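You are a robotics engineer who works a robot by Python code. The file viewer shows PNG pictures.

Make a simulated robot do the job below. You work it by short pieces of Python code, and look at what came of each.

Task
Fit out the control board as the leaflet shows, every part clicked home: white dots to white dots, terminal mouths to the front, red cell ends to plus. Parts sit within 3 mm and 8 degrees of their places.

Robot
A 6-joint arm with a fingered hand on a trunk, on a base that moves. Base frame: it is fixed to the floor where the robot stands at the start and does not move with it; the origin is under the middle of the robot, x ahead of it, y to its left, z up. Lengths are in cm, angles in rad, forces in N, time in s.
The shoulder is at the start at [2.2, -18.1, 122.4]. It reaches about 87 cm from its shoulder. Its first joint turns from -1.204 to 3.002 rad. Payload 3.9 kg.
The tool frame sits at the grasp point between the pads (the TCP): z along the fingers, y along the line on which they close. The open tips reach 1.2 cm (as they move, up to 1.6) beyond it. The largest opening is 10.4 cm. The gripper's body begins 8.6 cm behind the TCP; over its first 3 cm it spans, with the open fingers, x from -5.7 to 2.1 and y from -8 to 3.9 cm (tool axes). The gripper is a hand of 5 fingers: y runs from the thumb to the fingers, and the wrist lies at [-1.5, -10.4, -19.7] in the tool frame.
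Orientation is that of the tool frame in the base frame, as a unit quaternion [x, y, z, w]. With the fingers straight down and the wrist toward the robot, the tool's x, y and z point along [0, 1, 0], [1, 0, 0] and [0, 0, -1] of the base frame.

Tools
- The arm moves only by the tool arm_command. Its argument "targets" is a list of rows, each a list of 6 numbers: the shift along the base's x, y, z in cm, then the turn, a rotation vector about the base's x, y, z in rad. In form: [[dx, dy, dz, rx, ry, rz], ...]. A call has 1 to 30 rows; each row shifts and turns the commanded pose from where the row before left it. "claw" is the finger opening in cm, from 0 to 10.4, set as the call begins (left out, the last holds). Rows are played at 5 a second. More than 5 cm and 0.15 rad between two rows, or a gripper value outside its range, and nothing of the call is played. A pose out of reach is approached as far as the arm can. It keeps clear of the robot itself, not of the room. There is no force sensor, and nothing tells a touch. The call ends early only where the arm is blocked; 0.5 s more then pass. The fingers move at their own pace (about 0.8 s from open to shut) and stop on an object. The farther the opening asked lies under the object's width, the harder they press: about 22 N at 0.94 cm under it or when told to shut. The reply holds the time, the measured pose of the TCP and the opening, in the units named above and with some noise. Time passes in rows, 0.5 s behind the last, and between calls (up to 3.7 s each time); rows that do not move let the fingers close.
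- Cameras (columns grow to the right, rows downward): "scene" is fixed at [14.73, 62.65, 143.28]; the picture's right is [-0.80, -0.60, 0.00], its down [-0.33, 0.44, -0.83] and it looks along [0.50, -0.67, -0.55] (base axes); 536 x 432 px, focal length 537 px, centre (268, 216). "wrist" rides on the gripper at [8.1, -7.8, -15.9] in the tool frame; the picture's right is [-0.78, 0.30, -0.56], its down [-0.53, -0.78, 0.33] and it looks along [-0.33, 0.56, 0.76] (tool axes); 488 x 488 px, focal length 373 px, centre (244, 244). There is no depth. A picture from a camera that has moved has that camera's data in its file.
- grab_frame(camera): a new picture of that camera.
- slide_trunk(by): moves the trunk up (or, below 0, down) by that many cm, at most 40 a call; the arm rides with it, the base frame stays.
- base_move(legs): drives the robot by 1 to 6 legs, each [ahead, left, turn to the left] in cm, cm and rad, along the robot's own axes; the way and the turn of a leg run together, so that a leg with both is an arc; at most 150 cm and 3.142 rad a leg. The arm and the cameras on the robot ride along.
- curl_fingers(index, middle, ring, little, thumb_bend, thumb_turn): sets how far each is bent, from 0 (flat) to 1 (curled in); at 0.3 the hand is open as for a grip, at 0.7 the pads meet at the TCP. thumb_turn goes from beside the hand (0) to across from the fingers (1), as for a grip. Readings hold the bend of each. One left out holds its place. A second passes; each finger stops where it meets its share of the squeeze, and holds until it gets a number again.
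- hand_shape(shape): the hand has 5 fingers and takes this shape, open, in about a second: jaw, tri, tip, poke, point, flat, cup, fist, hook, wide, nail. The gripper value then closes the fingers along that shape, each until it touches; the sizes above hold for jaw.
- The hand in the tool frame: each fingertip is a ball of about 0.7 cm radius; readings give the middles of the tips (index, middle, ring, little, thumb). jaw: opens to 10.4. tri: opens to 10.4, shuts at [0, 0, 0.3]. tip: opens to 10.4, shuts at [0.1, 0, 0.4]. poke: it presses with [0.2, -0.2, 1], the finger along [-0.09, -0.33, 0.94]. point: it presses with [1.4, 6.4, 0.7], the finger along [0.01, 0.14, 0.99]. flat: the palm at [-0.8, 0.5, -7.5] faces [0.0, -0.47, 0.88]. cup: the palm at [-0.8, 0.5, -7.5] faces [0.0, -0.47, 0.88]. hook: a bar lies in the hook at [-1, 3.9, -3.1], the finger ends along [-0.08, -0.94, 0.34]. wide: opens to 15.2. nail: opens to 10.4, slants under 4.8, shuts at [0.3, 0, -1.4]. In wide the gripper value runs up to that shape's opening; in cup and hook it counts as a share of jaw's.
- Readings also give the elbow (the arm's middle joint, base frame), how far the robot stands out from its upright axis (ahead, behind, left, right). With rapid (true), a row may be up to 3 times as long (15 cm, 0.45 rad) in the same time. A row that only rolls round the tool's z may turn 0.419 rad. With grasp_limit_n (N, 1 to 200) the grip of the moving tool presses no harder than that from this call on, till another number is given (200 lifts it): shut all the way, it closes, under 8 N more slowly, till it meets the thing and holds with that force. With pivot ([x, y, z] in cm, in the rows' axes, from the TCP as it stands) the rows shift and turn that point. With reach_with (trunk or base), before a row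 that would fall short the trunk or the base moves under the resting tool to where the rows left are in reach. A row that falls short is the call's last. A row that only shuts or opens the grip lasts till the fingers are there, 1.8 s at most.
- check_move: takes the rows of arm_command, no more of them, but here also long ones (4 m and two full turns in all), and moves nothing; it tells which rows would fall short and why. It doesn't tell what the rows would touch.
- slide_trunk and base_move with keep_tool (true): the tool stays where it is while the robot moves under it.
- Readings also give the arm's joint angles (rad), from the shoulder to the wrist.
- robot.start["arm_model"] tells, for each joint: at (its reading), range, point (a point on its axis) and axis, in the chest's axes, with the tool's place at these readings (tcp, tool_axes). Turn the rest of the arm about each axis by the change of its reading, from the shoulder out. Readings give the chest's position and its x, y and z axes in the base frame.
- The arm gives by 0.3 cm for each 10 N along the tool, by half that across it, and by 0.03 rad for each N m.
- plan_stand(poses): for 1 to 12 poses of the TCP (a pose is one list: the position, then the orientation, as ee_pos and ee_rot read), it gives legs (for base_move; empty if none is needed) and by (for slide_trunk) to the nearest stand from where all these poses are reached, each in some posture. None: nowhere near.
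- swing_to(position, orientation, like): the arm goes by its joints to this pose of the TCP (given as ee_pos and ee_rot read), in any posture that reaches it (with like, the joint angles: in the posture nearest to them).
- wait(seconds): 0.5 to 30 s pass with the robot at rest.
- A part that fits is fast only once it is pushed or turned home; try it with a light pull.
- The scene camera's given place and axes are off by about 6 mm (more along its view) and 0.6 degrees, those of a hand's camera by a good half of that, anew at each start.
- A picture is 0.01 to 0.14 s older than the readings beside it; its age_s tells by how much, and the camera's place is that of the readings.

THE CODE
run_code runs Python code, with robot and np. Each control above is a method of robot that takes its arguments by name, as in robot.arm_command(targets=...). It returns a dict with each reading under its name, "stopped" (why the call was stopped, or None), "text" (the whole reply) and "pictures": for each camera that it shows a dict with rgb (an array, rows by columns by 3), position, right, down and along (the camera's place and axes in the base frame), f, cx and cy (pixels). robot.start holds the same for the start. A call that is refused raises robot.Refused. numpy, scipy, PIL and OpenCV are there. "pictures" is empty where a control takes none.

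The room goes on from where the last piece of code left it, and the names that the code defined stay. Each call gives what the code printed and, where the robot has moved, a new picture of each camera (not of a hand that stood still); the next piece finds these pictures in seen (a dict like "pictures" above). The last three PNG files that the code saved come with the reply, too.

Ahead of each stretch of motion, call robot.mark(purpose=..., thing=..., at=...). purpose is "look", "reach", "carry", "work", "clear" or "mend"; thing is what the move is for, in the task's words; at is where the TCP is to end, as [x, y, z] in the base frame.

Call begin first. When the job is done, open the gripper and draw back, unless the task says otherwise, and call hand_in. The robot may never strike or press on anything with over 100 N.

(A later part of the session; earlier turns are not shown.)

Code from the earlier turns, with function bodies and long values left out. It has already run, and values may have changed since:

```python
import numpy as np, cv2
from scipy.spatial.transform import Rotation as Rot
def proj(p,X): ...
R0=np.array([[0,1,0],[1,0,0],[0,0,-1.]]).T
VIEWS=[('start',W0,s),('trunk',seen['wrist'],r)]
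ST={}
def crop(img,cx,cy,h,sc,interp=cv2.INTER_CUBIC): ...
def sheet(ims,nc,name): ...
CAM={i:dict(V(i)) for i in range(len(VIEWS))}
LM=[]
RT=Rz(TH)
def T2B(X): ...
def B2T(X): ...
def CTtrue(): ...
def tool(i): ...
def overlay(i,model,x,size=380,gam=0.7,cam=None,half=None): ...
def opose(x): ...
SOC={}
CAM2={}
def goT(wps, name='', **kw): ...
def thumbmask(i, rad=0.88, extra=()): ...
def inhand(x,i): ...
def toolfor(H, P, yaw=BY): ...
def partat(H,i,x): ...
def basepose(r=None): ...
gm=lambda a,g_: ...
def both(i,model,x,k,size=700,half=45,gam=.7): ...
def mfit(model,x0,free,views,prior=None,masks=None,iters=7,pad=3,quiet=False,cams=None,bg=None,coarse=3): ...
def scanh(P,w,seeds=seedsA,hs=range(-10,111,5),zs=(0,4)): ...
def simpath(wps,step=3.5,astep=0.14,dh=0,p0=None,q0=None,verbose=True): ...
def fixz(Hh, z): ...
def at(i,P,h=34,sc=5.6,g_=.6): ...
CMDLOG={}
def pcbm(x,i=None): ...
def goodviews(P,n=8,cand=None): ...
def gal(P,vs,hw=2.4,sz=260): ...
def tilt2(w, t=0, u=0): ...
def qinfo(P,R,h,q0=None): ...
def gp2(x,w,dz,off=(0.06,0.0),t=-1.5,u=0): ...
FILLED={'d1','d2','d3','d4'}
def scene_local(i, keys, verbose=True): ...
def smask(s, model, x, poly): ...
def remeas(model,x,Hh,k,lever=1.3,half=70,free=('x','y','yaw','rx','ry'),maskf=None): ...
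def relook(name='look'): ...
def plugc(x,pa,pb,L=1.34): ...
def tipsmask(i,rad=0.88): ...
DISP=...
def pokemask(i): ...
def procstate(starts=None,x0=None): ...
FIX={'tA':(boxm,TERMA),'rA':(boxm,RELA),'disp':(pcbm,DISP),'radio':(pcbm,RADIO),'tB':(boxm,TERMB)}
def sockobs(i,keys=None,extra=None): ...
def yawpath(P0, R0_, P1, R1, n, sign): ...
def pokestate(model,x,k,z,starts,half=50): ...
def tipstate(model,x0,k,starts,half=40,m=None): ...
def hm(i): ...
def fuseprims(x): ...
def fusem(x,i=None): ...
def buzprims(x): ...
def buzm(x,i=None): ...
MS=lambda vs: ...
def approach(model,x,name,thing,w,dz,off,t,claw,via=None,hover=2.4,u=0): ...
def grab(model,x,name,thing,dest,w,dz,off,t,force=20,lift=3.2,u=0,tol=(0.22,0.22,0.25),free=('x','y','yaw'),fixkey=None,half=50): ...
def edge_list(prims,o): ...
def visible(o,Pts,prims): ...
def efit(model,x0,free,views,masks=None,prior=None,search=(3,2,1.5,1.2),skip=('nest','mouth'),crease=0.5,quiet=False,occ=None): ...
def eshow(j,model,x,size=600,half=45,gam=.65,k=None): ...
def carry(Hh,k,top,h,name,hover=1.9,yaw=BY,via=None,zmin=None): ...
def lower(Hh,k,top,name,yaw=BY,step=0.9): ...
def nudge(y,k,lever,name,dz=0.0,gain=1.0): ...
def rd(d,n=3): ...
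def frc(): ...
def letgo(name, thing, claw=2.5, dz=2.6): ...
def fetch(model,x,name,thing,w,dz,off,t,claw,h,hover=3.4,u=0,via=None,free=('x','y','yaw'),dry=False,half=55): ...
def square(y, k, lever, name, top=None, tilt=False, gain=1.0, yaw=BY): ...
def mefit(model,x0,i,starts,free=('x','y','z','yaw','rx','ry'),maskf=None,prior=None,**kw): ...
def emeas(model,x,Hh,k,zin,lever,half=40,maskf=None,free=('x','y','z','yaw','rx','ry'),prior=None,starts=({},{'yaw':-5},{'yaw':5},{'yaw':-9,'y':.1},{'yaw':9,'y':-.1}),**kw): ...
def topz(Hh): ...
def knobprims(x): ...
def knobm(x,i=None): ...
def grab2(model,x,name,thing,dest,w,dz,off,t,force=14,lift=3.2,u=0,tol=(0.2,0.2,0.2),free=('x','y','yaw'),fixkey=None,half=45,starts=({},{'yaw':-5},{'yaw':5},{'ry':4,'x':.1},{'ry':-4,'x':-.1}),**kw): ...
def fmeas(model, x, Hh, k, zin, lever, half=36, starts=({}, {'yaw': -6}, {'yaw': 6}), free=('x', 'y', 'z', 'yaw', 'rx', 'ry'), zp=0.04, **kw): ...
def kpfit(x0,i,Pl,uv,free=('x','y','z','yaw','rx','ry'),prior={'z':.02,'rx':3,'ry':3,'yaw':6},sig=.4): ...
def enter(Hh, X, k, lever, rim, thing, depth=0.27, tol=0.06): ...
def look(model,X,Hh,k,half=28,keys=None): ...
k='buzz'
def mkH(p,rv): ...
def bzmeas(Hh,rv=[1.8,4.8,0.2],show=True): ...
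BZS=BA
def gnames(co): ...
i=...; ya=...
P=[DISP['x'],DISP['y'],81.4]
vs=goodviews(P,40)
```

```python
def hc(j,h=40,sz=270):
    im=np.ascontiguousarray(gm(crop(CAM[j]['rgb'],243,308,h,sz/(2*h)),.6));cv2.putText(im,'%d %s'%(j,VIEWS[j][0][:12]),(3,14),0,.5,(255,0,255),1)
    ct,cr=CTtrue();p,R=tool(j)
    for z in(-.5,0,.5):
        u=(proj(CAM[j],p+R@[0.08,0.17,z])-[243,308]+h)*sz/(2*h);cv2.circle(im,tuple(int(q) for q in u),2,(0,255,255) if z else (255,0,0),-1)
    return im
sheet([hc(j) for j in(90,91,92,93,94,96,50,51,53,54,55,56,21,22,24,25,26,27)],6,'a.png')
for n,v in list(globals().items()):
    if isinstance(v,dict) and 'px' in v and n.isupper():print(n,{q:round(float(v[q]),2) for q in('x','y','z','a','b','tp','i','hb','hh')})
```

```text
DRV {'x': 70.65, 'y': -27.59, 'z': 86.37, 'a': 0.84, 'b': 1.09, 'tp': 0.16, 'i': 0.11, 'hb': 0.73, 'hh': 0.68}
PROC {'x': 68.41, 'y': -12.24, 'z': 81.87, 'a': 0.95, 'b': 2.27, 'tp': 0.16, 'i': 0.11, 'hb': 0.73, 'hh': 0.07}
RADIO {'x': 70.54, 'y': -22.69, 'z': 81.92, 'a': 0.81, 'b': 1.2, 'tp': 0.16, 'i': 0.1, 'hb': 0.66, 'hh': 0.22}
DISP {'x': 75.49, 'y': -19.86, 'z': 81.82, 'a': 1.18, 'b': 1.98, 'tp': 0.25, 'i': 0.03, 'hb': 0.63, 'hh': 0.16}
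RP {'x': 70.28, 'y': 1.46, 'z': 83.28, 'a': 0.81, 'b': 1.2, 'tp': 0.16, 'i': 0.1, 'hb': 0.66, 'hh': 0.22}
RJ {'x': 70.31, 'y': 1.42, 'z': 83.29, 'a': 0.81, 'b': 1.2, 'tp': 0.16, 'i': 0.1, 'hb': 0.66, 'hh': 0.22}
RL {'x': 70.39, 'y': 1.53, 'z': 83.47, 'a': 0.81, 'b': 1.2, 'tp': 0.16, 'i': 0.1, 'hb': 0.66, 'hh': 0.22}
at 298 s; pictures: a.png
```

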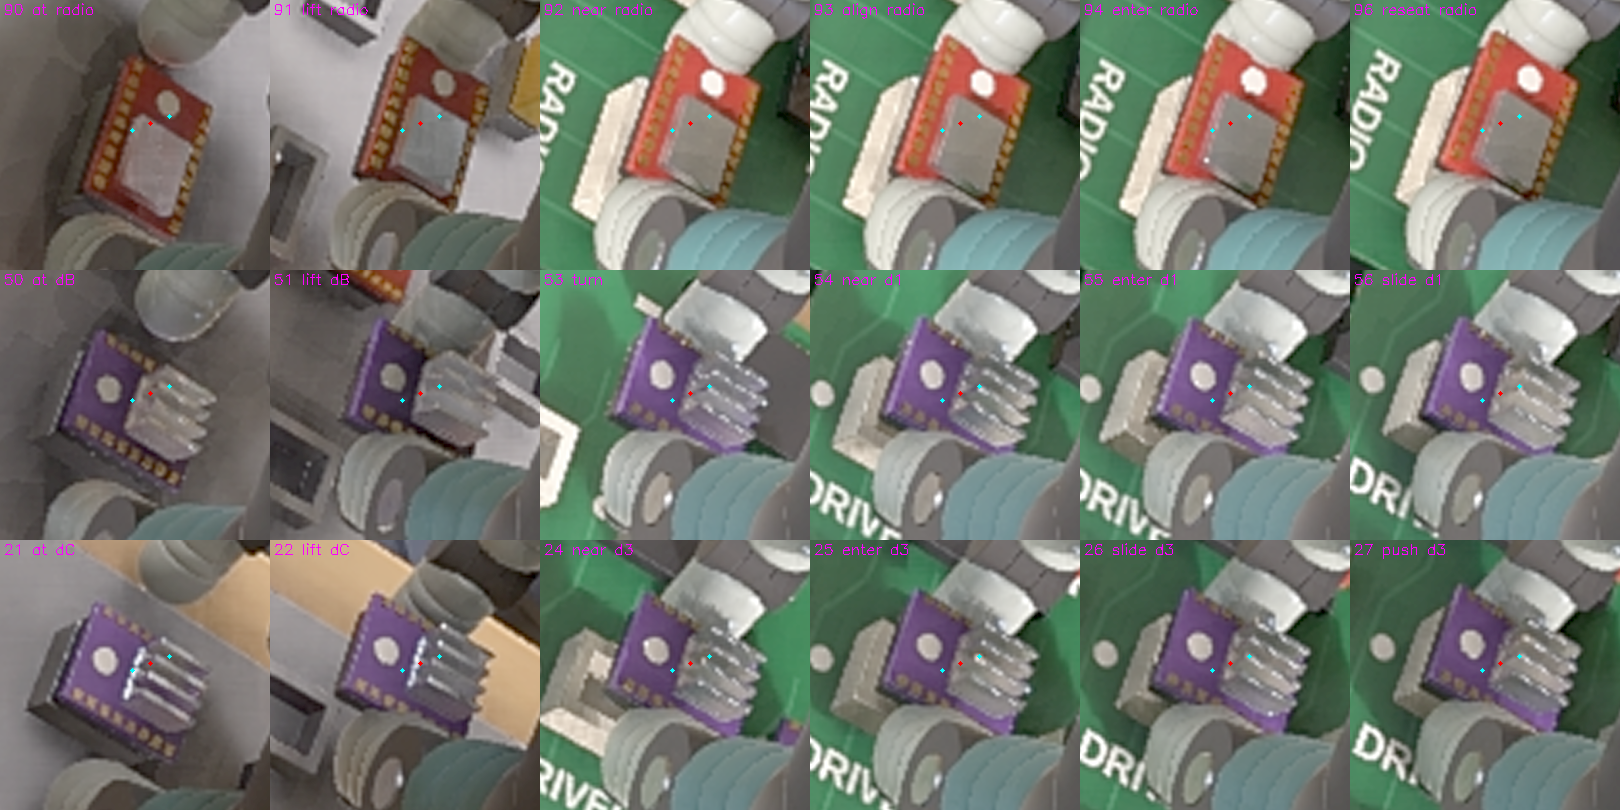

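```python
h0=np.degrees(basepose()[1]);print(h0)
for w_ in(-90,90,0):
    print(w_,'pick',qinfo([75.5,-19.86,82.1],tilt2(w_,-2),h0),'\n   place',qinfo([66.28,7.45,82.8],tilt2(w_,-2),h0))
    print('   ',scanh([75.5,-19.86,82.1],w_),'|',scanh([66.28,7.45,82.8],w_))
Lf=np.array([B2T(L['X']) for L in LM if L['grp']=='leaf' and L.get('ok')]);co=np.polyfit(Lf[:,2],Lf[:,0],1);print('leaf x at z 82,90,98',np.polyval(co,[82,90,98]),Lf.min(0),Lf.max(0))
vs=[90,89,91,9,10,11,50,68,49,51,69,67,136,135]
D1=mfit(pcbm,dict(DISP,tp=.16,i=.11,hb=.73,a=1.19,b=1.99),['x','y','z','yaw','a','b','hb','hh','ha','hl','hy','dy','px'],[90,91,10,11,68,49,135],iters=5)
sheet([overlay(j,pcbm,D1,460,.6) for j in(90,10,68,49,135,69)],3,'a.png')
```

```text
40.73729923380153
-90 pick ([0.3, 0.52, 0.93, -0.14, -1.55, 1.96], 'lim 0.46 (j5)', 'body 0.68', 'sig 0.25') 
   place ([0.39, -0.03, 1.07, -0.59, -1.85, 2.14], 'lim 0.16 (j5)', 'body 0.13', 'sig 0.35')
    20(s1,m8) 25(s14,m40) 30(s19,m42) 35(s23,m37) 40(s24,m32) 45(s25,m30) 50(s23,m31) 55(s18,m40) 60(s10,m40) | 35(s33,m4) 40(s36,m5)
90 pick None 
   place ([0.07, 0.53, 1.56, 1.11, -1.25, -1.05], 'lim 0.75 (j5)', 'body 0.57', 'sig 0.37')
     | 10(s25,m3) 15(s29,m12) 20(s33,m21) 25(s35,m31) 30(s37,m41) 35(s38,m48) 40(s37,m55) 45(s33,m61) 50(s27,m72) 55(s19,m68) 60(s3,m31)
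0 pick ([-0.32, 0.85, 1.4, 0.36, -0.58, 0.83], 'lim 0.83 (j0)', 'body 0.82', 'sig 0.24') 
   place ([-0.09, 0.09, 1.69, -0.33, -1.06, 0.72], 'lim 0.50 (j1)', 'body 0.08', 'sig 0.41')
    -5(s1,m10) 0(s17,m19) 5(s23,m27) 10(s28,m36) 15(s31,m45) 20(s33,m55) 25(s33,m60) 30(s32,m64) 35(s29,m70) 40(s21,m76) 45(s11,m45) | 40(s42,m7) 45(s40,m17) 50(s37,m26) 55(s32,m37) 60(s26,m48) 65(s19,m45) 70(s8,m19)
leaf x at z 82,90,98 [84.898 89.51  94.121] [ 85.018 -24.502  82.269] [95.17  11.629 99.952]
x=75.515 y=-19.872 z=81.770 yaw=-0.599 a=1.160 b=1.972 hb=0.501 hh=0.188 ha=0.931 hl=1.521 hy=-0.328 dy=1.611 px=1.074 rms 10.6 [90, 91, 10, 11, 68, 49, 135]
at 298 s; pictures: a.png
```

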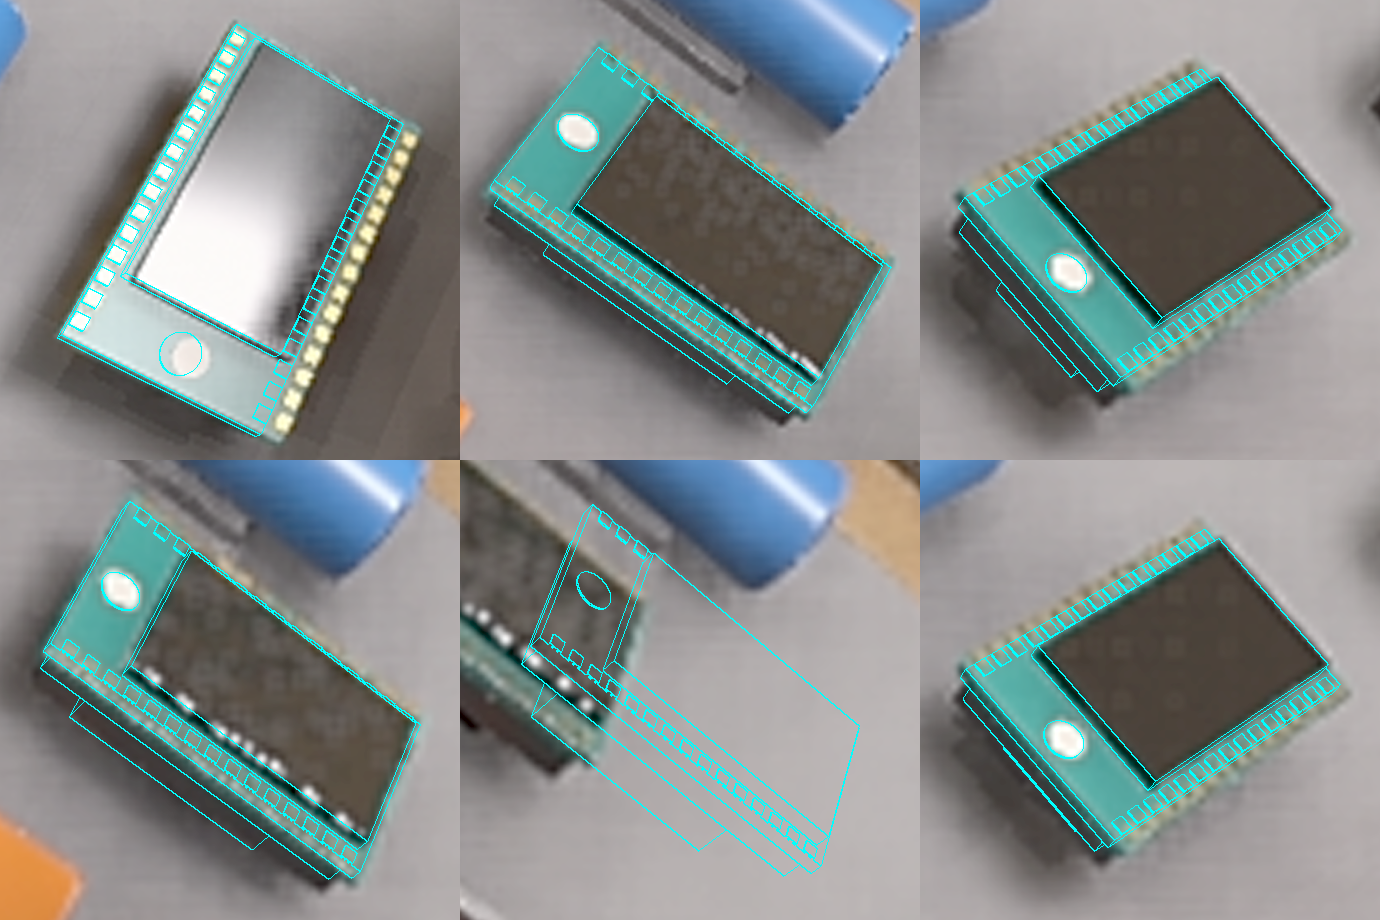

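```python
P=[75.5,-18.6,81.4];ims=[]
for j in (91,92,110,111,112,113,123,124,125,134,135,138,146,149,157,161):
    uv=proj(CAM[j],T2B(P))
    if 0<uv[0]<488 and 0<uv[1]<488:ims+=gal(P,[j],4.5,330)
sheet(ims,5,'a.png')
for j in range(109,117):n,w,r=VIEWS[j];print(j,n,np.round(B2T(tool(j)[0]),2),r['width'])
print(FIX['disp'][0] if isinstance(FIX['disp'],tuple) else type(FIX['disp']))
```

```text
109 clear radio [70.26  1.25 86.24] 2.48
110 over rA [ 70.54 -18.14  85.07] 2.51
111 at rA [ 70.39 -18.05  82.56] 2.51
112 lift rA [ 70.52 -18.11  85.79] 1.03
113 carry rA [66.72 -1.26 86.57] 1.08
114 turn [65.89 24.65 86.59] 1.08
115 near r1 [66.27 24.41 84.48] 1.09
116 centre r1 [66.13 24.31 84.44] 1.09
<function pcbm at 0x7fed5ec1bb00>
at 298 s; pictures: a.png
```

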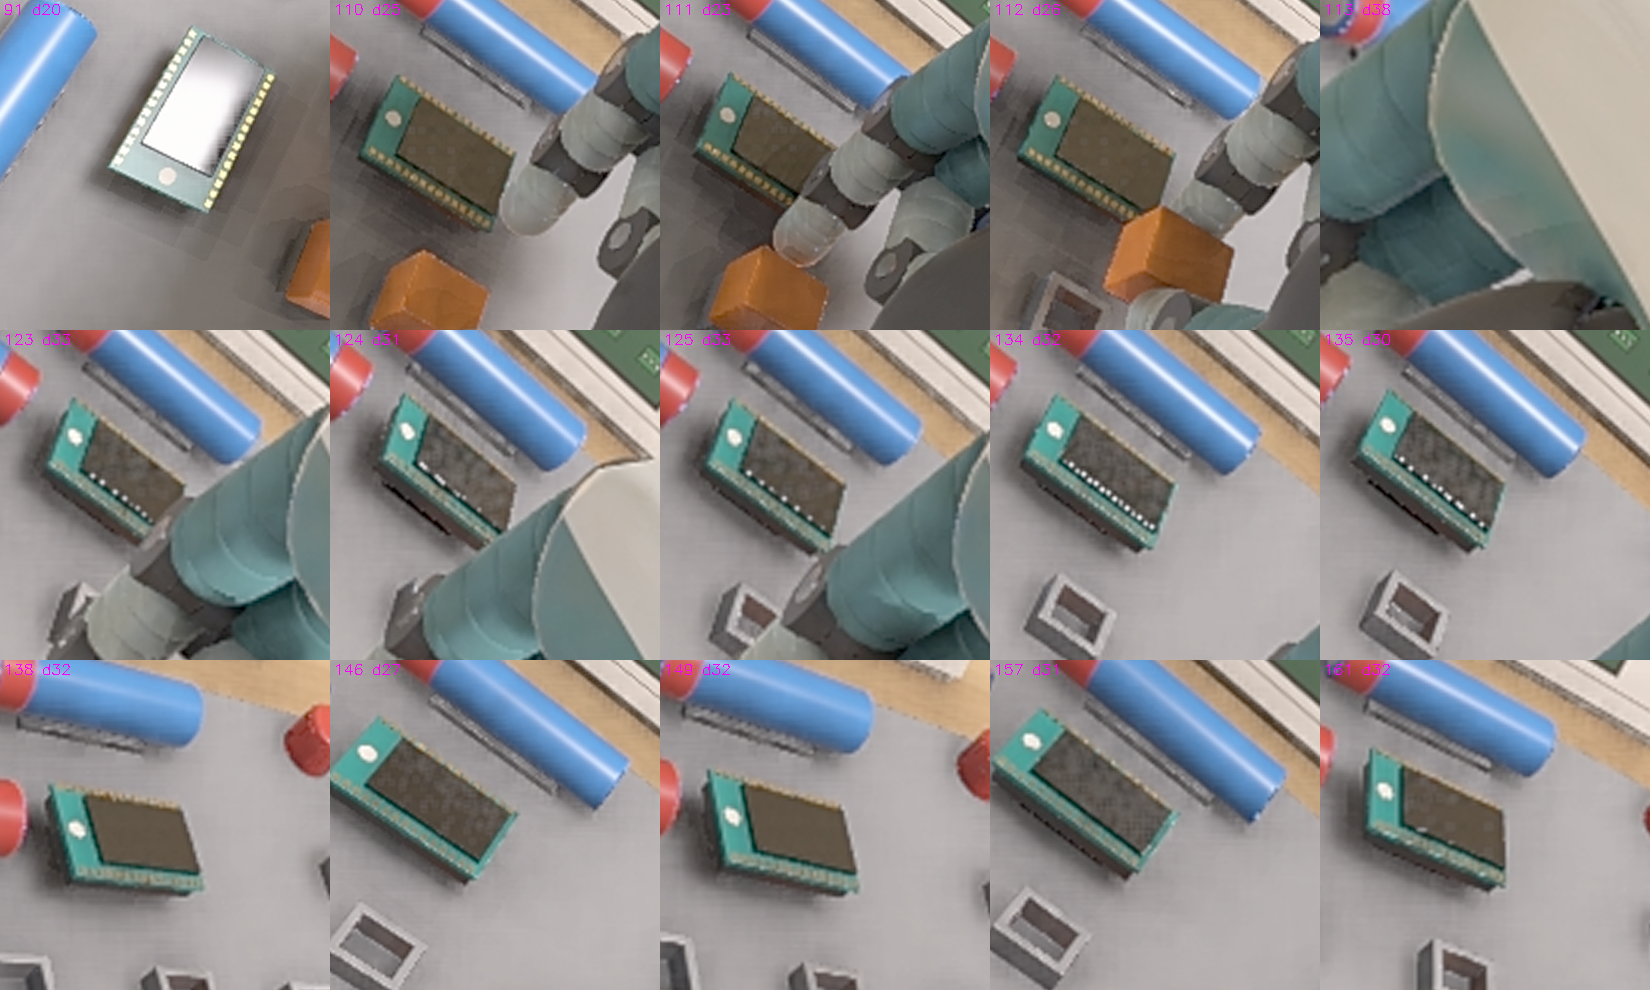

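```python
ims=[]
for j in (66,69,70,88,89,90,91,92,93,96,97,102,103,104,109,110,111,112,113,172):
    if 'S%d'%j in CAM2:
        im=np.ascontiguousarray(at('S%d'%j,[74.5,-18.6,81.4],36,4.4,.7));cv2.putText(im,'%d'%j,(3,14),0,.5,(255,0,255),1);ims.append(im)
sheet(ims,5,'a.png')
D0=dict(DISP,tp=.16,i=.11,hb=.73,a=1.3,b=2.0,px=1.16,nest=0)
D1=mfit(pcbm,D0,['x','y','z','yaw','a','b','hb','hh','ha','hl','hy','dy','px'],[90,91,10,11,68,49],iters=5)
D2=mfit(pcbm,dict(D1,y=-17.3),['x','y','yaw'],[134,135,138,146,149,157,161],iters=6,coarse=5)
D2=mfit(pcbm,D2,['x','y','z','yaw','rx','ry'],[134,135,138,146,149,157,161,147,158],iters=6)
sheet([overlay(j,pcbm,D1,400,.6) for j in(90,10,68,49)]+[overlay(j,pcbm,D2,400,.6) for j in(135,138,146,161)],4,'b.png')
```

```text
x=75.454 y=-19.863 z=81.824 yaw=-0.539 a=1.243 b=1.981 hb=0.696 hh=0.188 ha=0.906 hl=1.514 hy=-0.318 dy=1.607 px=1.142 rms 11.0 [90, 91, 10, 11, 68, 49]
x=74.610 y=-16.929 yaw=0.070 rms 9.3 [134, 135, 138, 146, 149, 157, 161]
x=74.641 y=-16.937 z=81.808 yaw=0.196 rx=-0.228 ry=-2.045 rms 9.1 [134, 135, 138, 146, 149, 157, 161, 147, 158]
at 298 s; pictures: a.png, b.png
```

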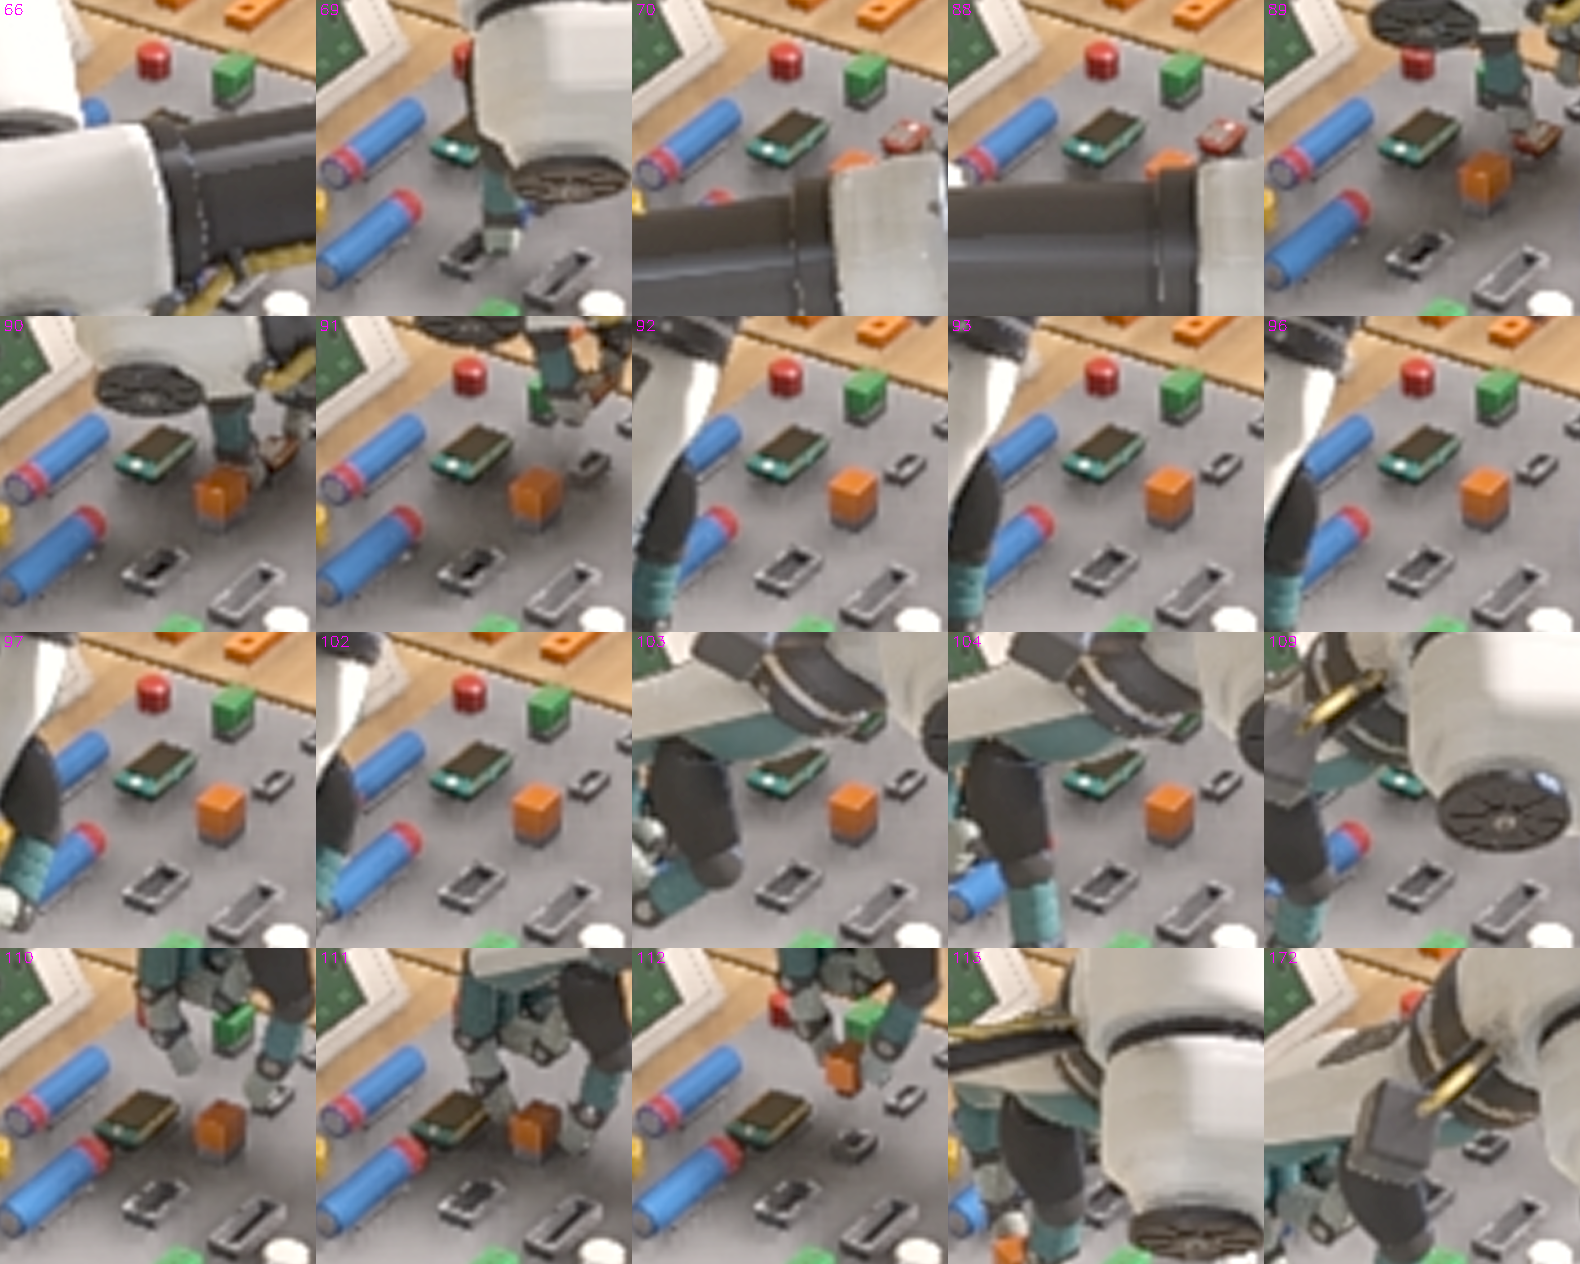

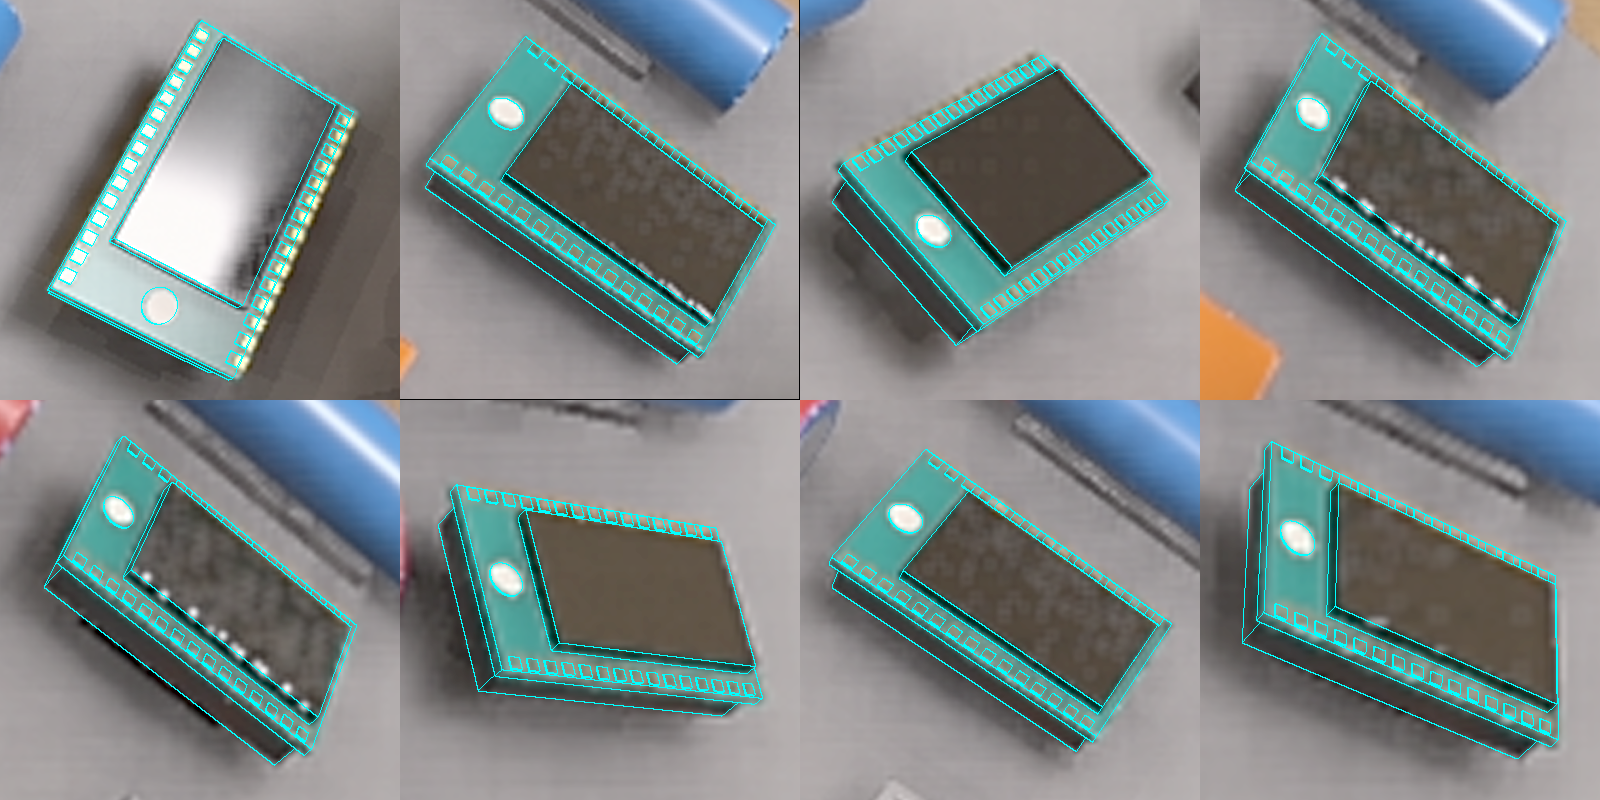

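```python
DISP=dict(D2,rx=0,ry=0,z=81.82,x=74.63,a=1.26,yaw=0.1);FIX['disp']=(pcbm,DISP)+tuple(FIX['disp'][2:])
print(qinfo(*gp2(DISP,0,0.12,off=(0.06,0.12),t=-3),h0))
yd=approach(pcbm,DISP,'disp','display',0.1,0.12,(0.06,0.12),-3,3.4,via=[(B2T(ST['p'])+[3.0,-6.5,0],tilt2(0,-3.5))],hover=2.6)
```

```text
([-0.32, 0.79, 1.46, 0.24, -0.62, 0.9], 'lim 0.83 (j0)', 'body 0.76', 'sig 0.27')
rows 8 sig 0.26 lim 0.63 body 0.25 maxstep 0.14 end [-0.325  0.792  1.461  0.245 -0.621  0.9  ]
  loc [32, 0, 0, 2] med 0.07 out 0 [-0.004 -0.028  0.02 ] [ 0.8  1.1 -1.4]
over disp #173 t 300.0 T-tcp [ 74.49  -16.761  84.361] err [-0.138 -0.059  0.712] rot [-0.05 -3.18 -0.12] w 3.24 idx [0.14 2.4  0.4 ] th [ 0.   -2.54  0.28] stop None
x=74.646 y=-16.933 yaw=0.575 rms 11.4 [173]
at 300 s; pictures: scene, wrist, a.png
```

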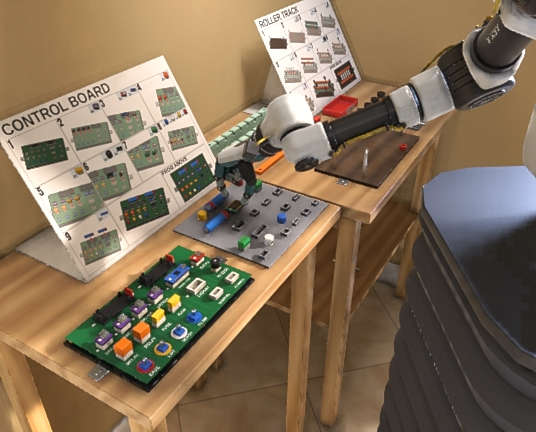

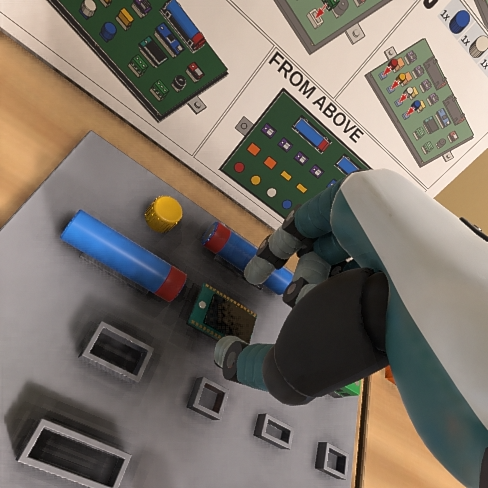

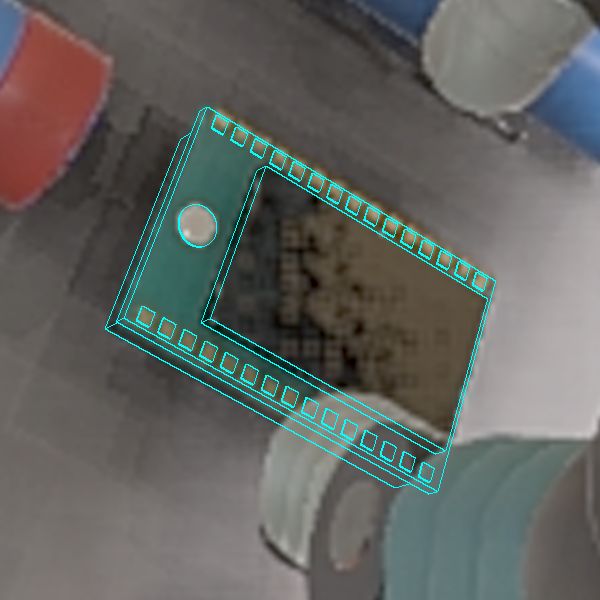

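```python
def cellprims(x):
    # origin in the middle of the cell; the red end is toward local -y
    return [('cyl',(0,0),x['r'],-x['L']+x['red'],x['L'],1,'body',8),('cyl',(0,0),x['r']+.002,-x['L'],-x['L']+x['red'],1,'red',8)]
def cellm(x,i=None):return (*opose(x),cellprims(x))
CE={};ims=[]
for n,x0_,vs in (('cA',dict(x=74.9,y=-10.5,yaw=0),[173,123,124,125,134,135,138,149,161,110,112,68,69]),('cB',dict(x=79.3,y=-17.3,yaw=180),[134,135,138,146,148,149,157,161,123,125,68,69,90,91])):
    x=dict(z=81.6,rx=0,ry=0,r=.92,L=3.25,red=1.0,**x0_);ms={j:tipsmask(j) for j in vs}
    x=efit(cellm,x,['x','y','z','yaw'],vs,masks=ms,search=(8,6,4,3),crease=.5)
    x=efit(cellm,x,['x','y','z','yaw','r','L','red'],vs,masks=ms,search=(3,2,1.5,1.2),crease=.5);CE[n]=x
    ims+=[eshow(j,cellm,x,400,4.3*373/np.linalg.norm(CAM[j]['position']-T2B([x['x'],x['y'],81.5]))) for j in (vs[0],vs[2],vs[6],vs[-2])]
sheet(ims,4,'a.png')
```

```text
E: x=75.056(0.00) y=-10.494(0.00) z=81.270(0.00) yaw=-0.284(0.04) cost 1.76 n 2370
  E: x=74.997(0.00) y=-10.499(0.00) z=81.352(0.00) yaw=-0.303(0.03) r=0.869(0.00) L=3.213(0.00) red=0.999(0.01) cost 0.16 n 2298
  E: x=79.438(0.00) y=-17.433(0.00) z=81.333(0.00) yaw=179.356(0.04) cost 1.87 n 2034
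  E: x=79.396(0.00) y=-17.403(0.00) z=81.396(0.00) yaw=179.580(0.05) r=0.867(0.00) L=3.185(0.00) red=0.976(0.01) cost 0.32 n 1984
at 300 s; pictures: a.png
```

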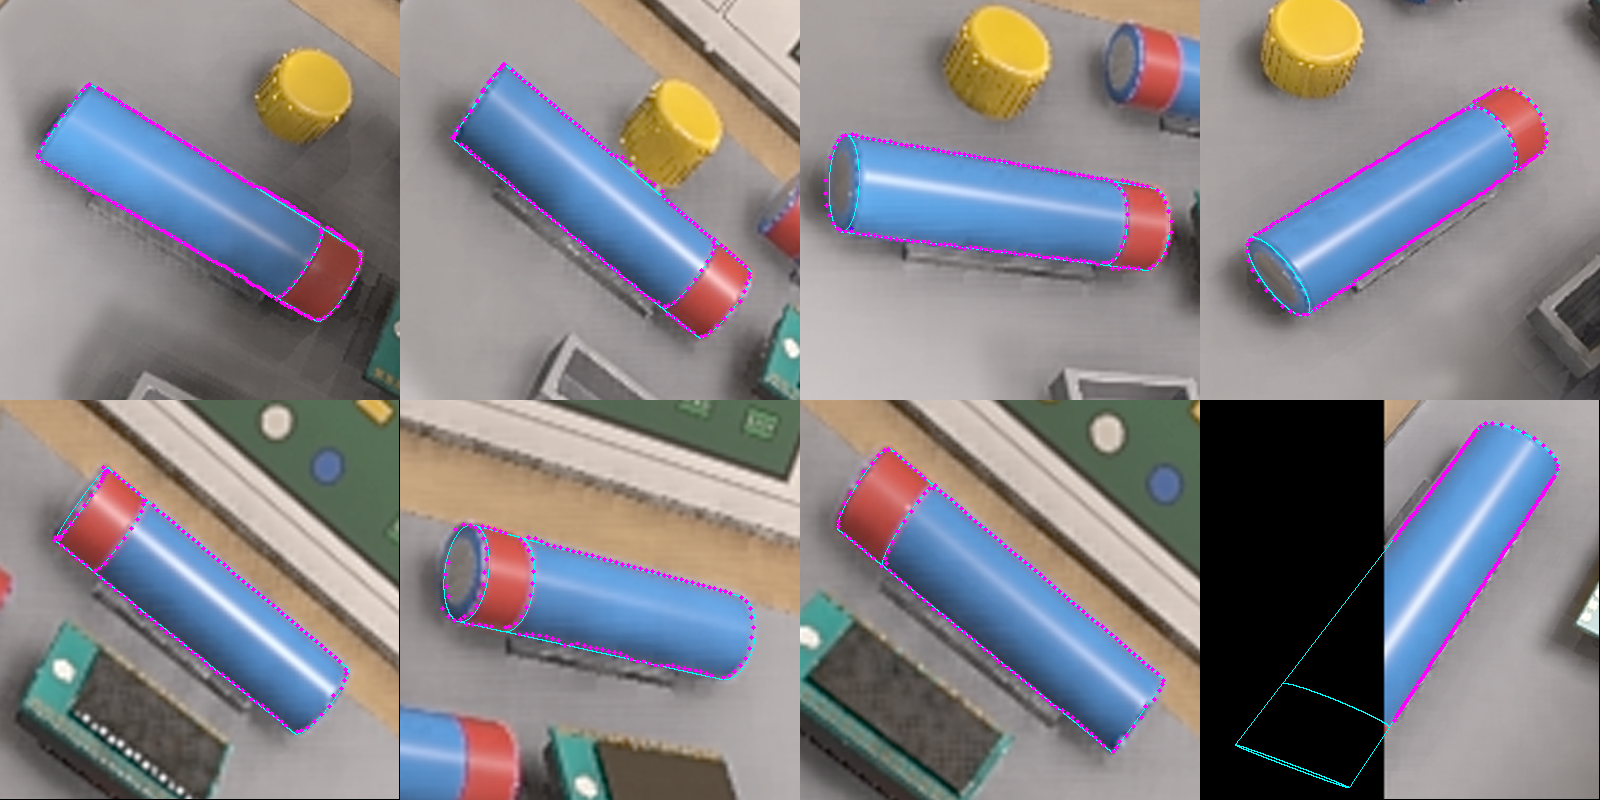

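```python
DISP.update(x=74.645,y=-16.933,yaw=0.3)
Hh=grab(pcbm,DISP,'disp','display',[SOC['disp']['x'],SOC['disp']['y'],83.0],0.3,0.12,(0.06,0.14),-3,force=20,lift=3.4,tol=(0.16,0.2,0.2),half=56)
print(Hh[0],np.degrees(Rot.from_matrix(R0@Hh[1]).as_rotvec()))
```

```text
loc [27, 0, 0, 2] med 0.09 out 0 [-0.028  0.069 -0.001] [-0.3  1.4 -0.6]
at disp #174 t 301.5 T-tcp [ 74.514 -17.09   81.973] err [-0.129 -0.156  0.752] rot [-0.04 -2.72  0.41] w 3.24 idx [0.14 2.4  0.4 ] th [ 0.   -2.54  0.28] stop None
x=74.638 y=-16.946 yaw=-0.037 rms 11.8 [174]
  grasp error in tool axes [ 0.084 -0.016  0.039]
  loc [34, 0, 0, 2] med 0.07 out 0 [-0.048  0.002  0.027] [-0.9  1.1 -1.4]
lift disp #175 t 303.5 T-tcp [ 74.567 -16.879  85.433] err [-0.076  0.055  0.812] rot [-0.03 -2.77  0.4 ] w 2.0 idx [0.11 1.66 0.43] th [-0.08 -1.69  0.3 ] stop None
x=74.794 y=-16.747 z=85.320 yaw=1.020 rx=5.190 ry=1.199 rms 10.6 [175]
  in hand [0.13  0.222 0.123] [5.238 3.996 0.445]
[0.13  0.222 0.123] [5.238 3.996 0.445]
at 303 s; pictures: scene, wrist, a.png
```

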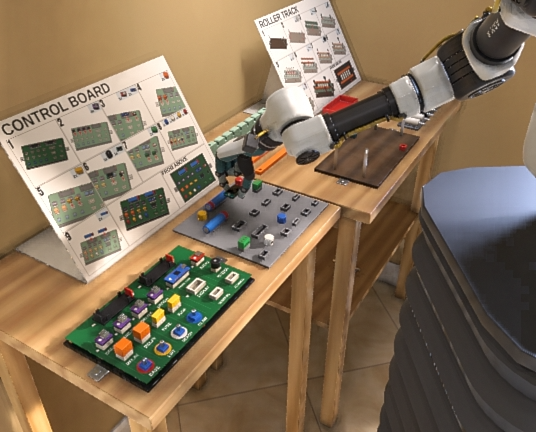

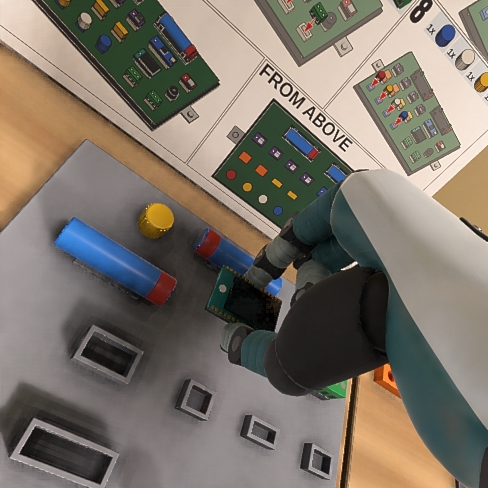

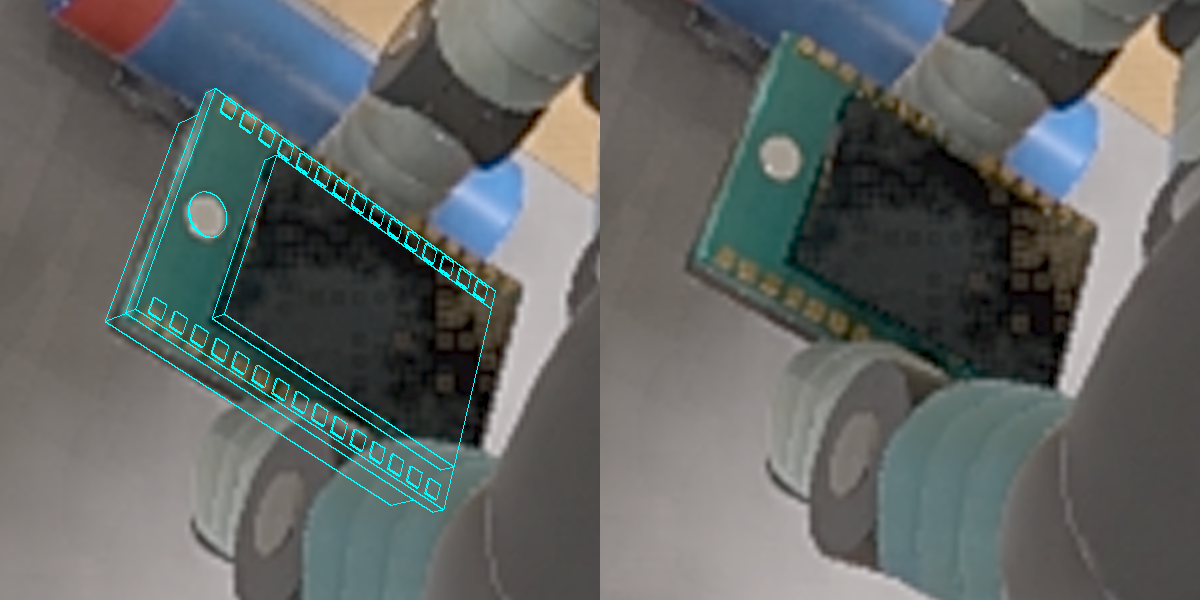

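```python
DP=dict(DISP,nest=0);i=ST['i'];out=[]
for z_ in(-0.35,-0.15):
  for rx_ in(-4,0):
    x0=partat(mkH([0.12,0.2,z_],[rx_,3.5,2]),i,DP)
    y=mfit(pcbm,x0,['x','y','z','yaw','rx','ry'],[i],masks={i:hm(i)*0+tipsmask(i,.85)|thumbmask(i)},prior={'z':.15},iters=7);Hj=inhand(y,i);print('    ',Hj[0],np.degrees(Rot.from_matrix(R0@Hj[1]).as_rotvec()));out.append(y)
y=min(out,key=lambda a:a['rms'])
ye=efit(pcbm,y,['x','y','z','yaw','rx','ry'],[i],masks={i:thumbmask(i)},prior={'z':.2},skip=('nest','pin1_','pin-1_'));Hj=inhand(ye,i);print('    ',Hj[0],np.degrees(Rot.from_matrix(R0@Hj[1]).as_rotvec()))
sheet([overlay(i,pcbm,y,700,.55,half=52),overlay('S%d'%i,pcbm,y,700,.6,cam=CAM2['S%d'%i],half=18)],2,'a.png')
```

```text
x=74.706 y=-16.710 z=85.603 yaw=-0.090 rx=0.468 ry=3.450 rms 10.9 [175]
     [ 0.168  0.148 -0.163] [ 0.512  6.22  -0.51 ]
x=74.662 y=-16.662 z=85.617 yaw=1.806 rx=1.811 ry=-1.751 rms 10.2 [175]
     [ 0.217  0.105 -0.179] [1.909 1.043 1.392]
x=74.751 y=-16.704 z=85.453 yaw=2.439 rx=3.677 ry=-2.854 rms 10.3 [175]
     [ 0.174  0.185 -0.012] [ 3.819 -0.017  2.042]
x=74.690 y=-16.661 z=85.547 yaw=2.609 rx=4.099 ry=-2.173 rms 10.3 [175]
     [ 0.218  0.129 -0.108] [4.236 0.677 2.189]
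  E: x=74.570(0.03) y=-16.602(0.02) z=85.806(0.05) yaw=1.200(0.21) rx=0.050(0.37) ry=-0.715(0.45) cost 0.32 n 282
     [ 0.277  0.023 -0.372] [0.117 2.057 0.803]
at 303 s; pictures: a.png
```

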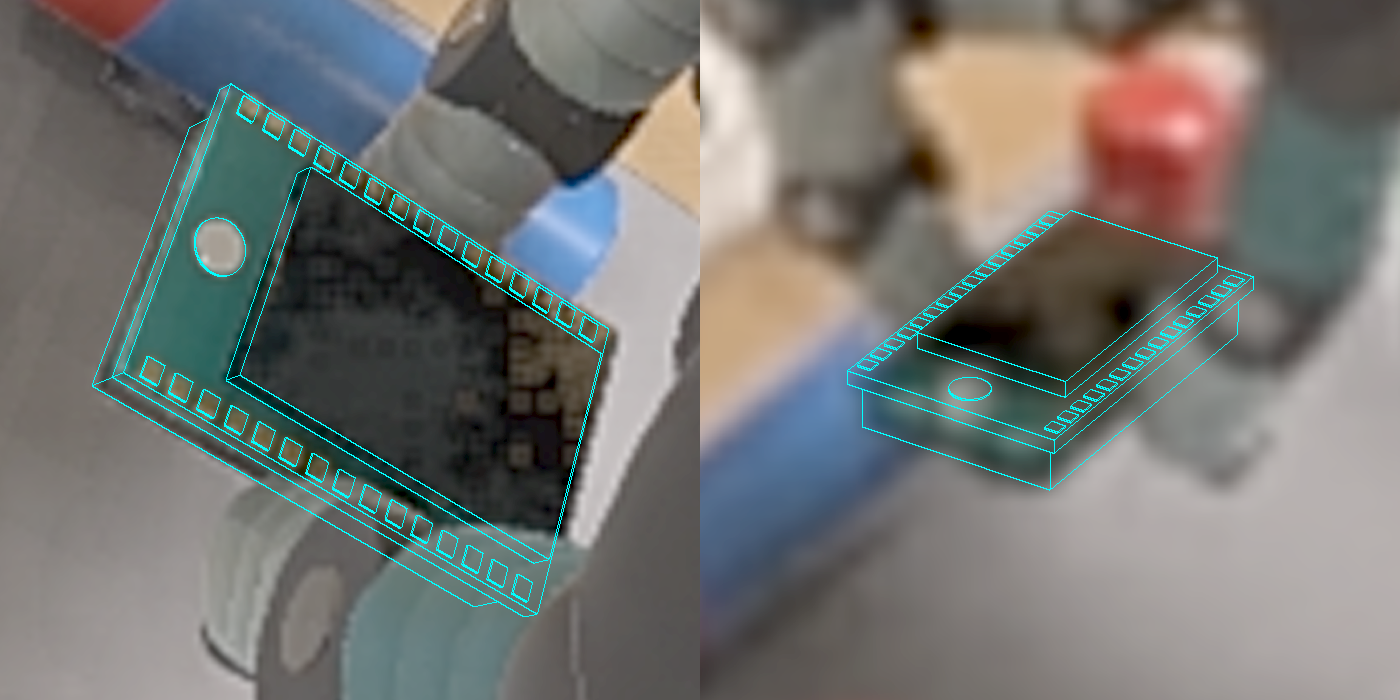

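```python
out=[];msk=tipsmask(i,.85)|thumbmask(i)
for z_ in(-0.3,):
  for rx_ in(-12,-8,-4):
    x0=partat(mkH([0.2,0.12,z_],[rx_,2,0.5]),i,DP)
    ye=efit(pcbm,x0,['x','y','z','yaw','rx','ry'],[i],masks={i:thumbmask(i)},prior={'z':.2},skip=('nest','pin1_','pin-1_'),search=(4,3,2,1.5,1.2))
    y=mfit(pcbm,ye,['x','y','z','yaw','rx','ry'],[i],masks={i:msk},prior={'z':.15},iters=7);Hj=inhand(y,i);print('    ',Hj[0],np.degrees(Rot.from_matrix(R0@Hj[1]).as_rotvec()));out.append(y)
y=min(out,key=lambda a:a['rms'])
sheet([overlay(i,pcbm,y,700,.5,half=52),overlay('S%d'%i,pcbm,y,700,.6,cam=CAM2['S%d'%i],half=18)],2,'a.png')
```

```text
E: x=74.575(0.03) y=-16.583(0.03) z=85.840(0.06) yaw=6.175(0.26) rx=-0.190(0.47) ry=-10.694(0.73) cost 0.47 n 256
x=74.730 y=-16.711 z=85.512 yaw=1.920 rx=1.830 ry=-2.460 rms 10.3 [175]
     [ 0.167  0.167 -0.071] [1.942 0.336 1.517]
  E: x=74.566(0.03) y=-16.598(0.02) z=85.813(0.05) yaw=1.200(0.21) rx=0.085(0.36) ry=-0.671(0.45) cost 0.33 n 283
x=74.528 y=-16.572 z=85.835 yaw=1.357 rx=1.699 ry=-0.470 rms 10.2 [175]
     [ 0.307 -0.018 -0.404] [1.768 2.316 0.927]
  E: x=74.277(0.03) y=-16.428(0.03) z=86.154(0.05) yaw=2.511(0.20) rx=2.756(0.37) ry=-4.187(0.45) cost 0.37 n 232
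x=74.431 y=-16.500 z=85.974 yaw=1.127 rx=2.273 ry=0.227 rms 10.3 [175]
     [ 0.379 -0.107 -0.547] [2.33  3.013 0.672]
at 303 s; pictures: a.png
```

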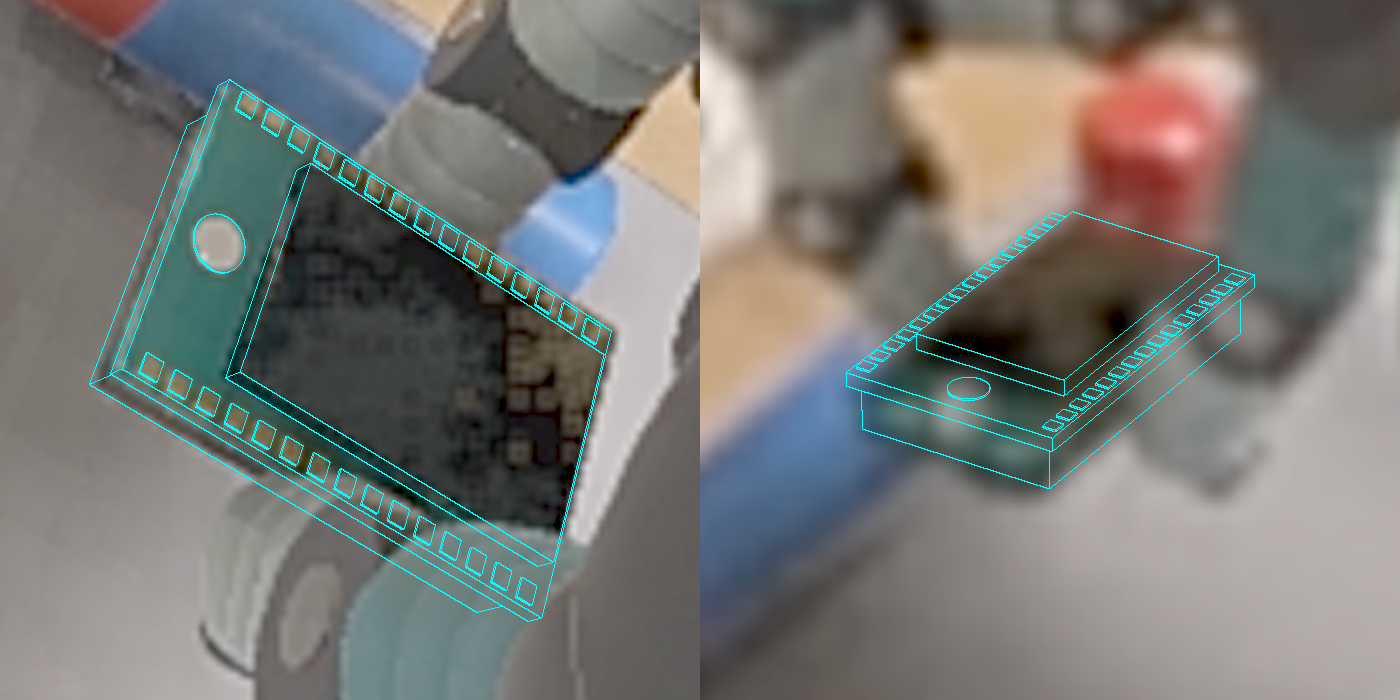

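```python
k='disp';Hh=fixz(mkH([0.277,0.023,-0.372],[0.8,2.5,0.9]),-0.22);print(Hh[0])
Pn=toolfor(Hh,[SOC[k]['x'],SOC[k]['y'],83.9]);print(qinfo(Pn[0]-[0,0,1.0],Pn[1],h0))
p0=B2T(ST['p']);wps=[(p0+[-1.2,3.0,0.6],Pn[1]),(Pn[0]+[0.8,-2.5,2.2],Pn[1]),(Pn[0]+[0,0,1.3],Pn[1])];simpath(wps)
goT(wps,'carry disp',astep=.14,extra=1)
i=ST['i'];scene_local(i,['t1','t2'],True);msk=tipsmask(i,.85)|thumbmask(i)
x0=partat(Hh,i,DP);ye=efit(pcbm,x0,['x','y','z','yaw','rx','ry'],[i],masks={i:thumbmask(i)},prior={'z':.2},skip=('nest','pin1_','pin-1_'))
y=mfit(pcbm,ye,['x','y','z','yaw','rx','ry'],[i],masks={i:msk},prior={'z':.2},iters=7);Hj=inhand(y,i);print('    ',Hj[0],np.degrees(Rot.from_matrix(R0@Hj[1]).as_rotvec()))
sheet([both(i,pcbm,y,k,750,54,.6),both('S%d'%i,pcbm,y,k,750,20,.6)],2,'a.png')
```

```text
[ 0.198  0.104 -0.22 ]
([-0.09, 0.08, 1.69, -0.38, -1.06, 0.74], 'lim 0.48 (j1)', 'body 0.06', 'sig 0.41')
rows 9 sig 0.24 lim 0.48 body 0.07 maxstep 0.12 end [-0.085  0.082  1.761 -0.361 -1.137  0.713]
  loc [43, 16, 0, 0] med 0.06 out 0 [-0.02   0.058  0.029] [ 0.4  1.  -0.7]
carry disp #176 t 306.2 T-tcp [66.372  7.096 84.903] err [ 0.119 -0.104  0.737] rot [-0.67 -2.62 -0.81] w 2.0 idx [0.11 1.66 0.43] th [-0.08 -1.69  0.3 ] stop None
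  scene shift [[0.06, -0.26], [0.08, -0.19]]
  E: x=66.510(0.03) y=7.264(0.02) z=85.066(0.05) yaw=-0.108(0.24) rx=-1.640(0.41) ry=-1.066(0.48) cost 0.41 n 293
x=66.499 y=7.271 z=85.061 yaw=0.150 rx=-0.565 ry=-1.754 rms 11.0 [176]
     [ 0.175  0.131 -0.154] [0.123 0.861 0.956]
at 306 s; pictures: scene, wrist, a.png
```

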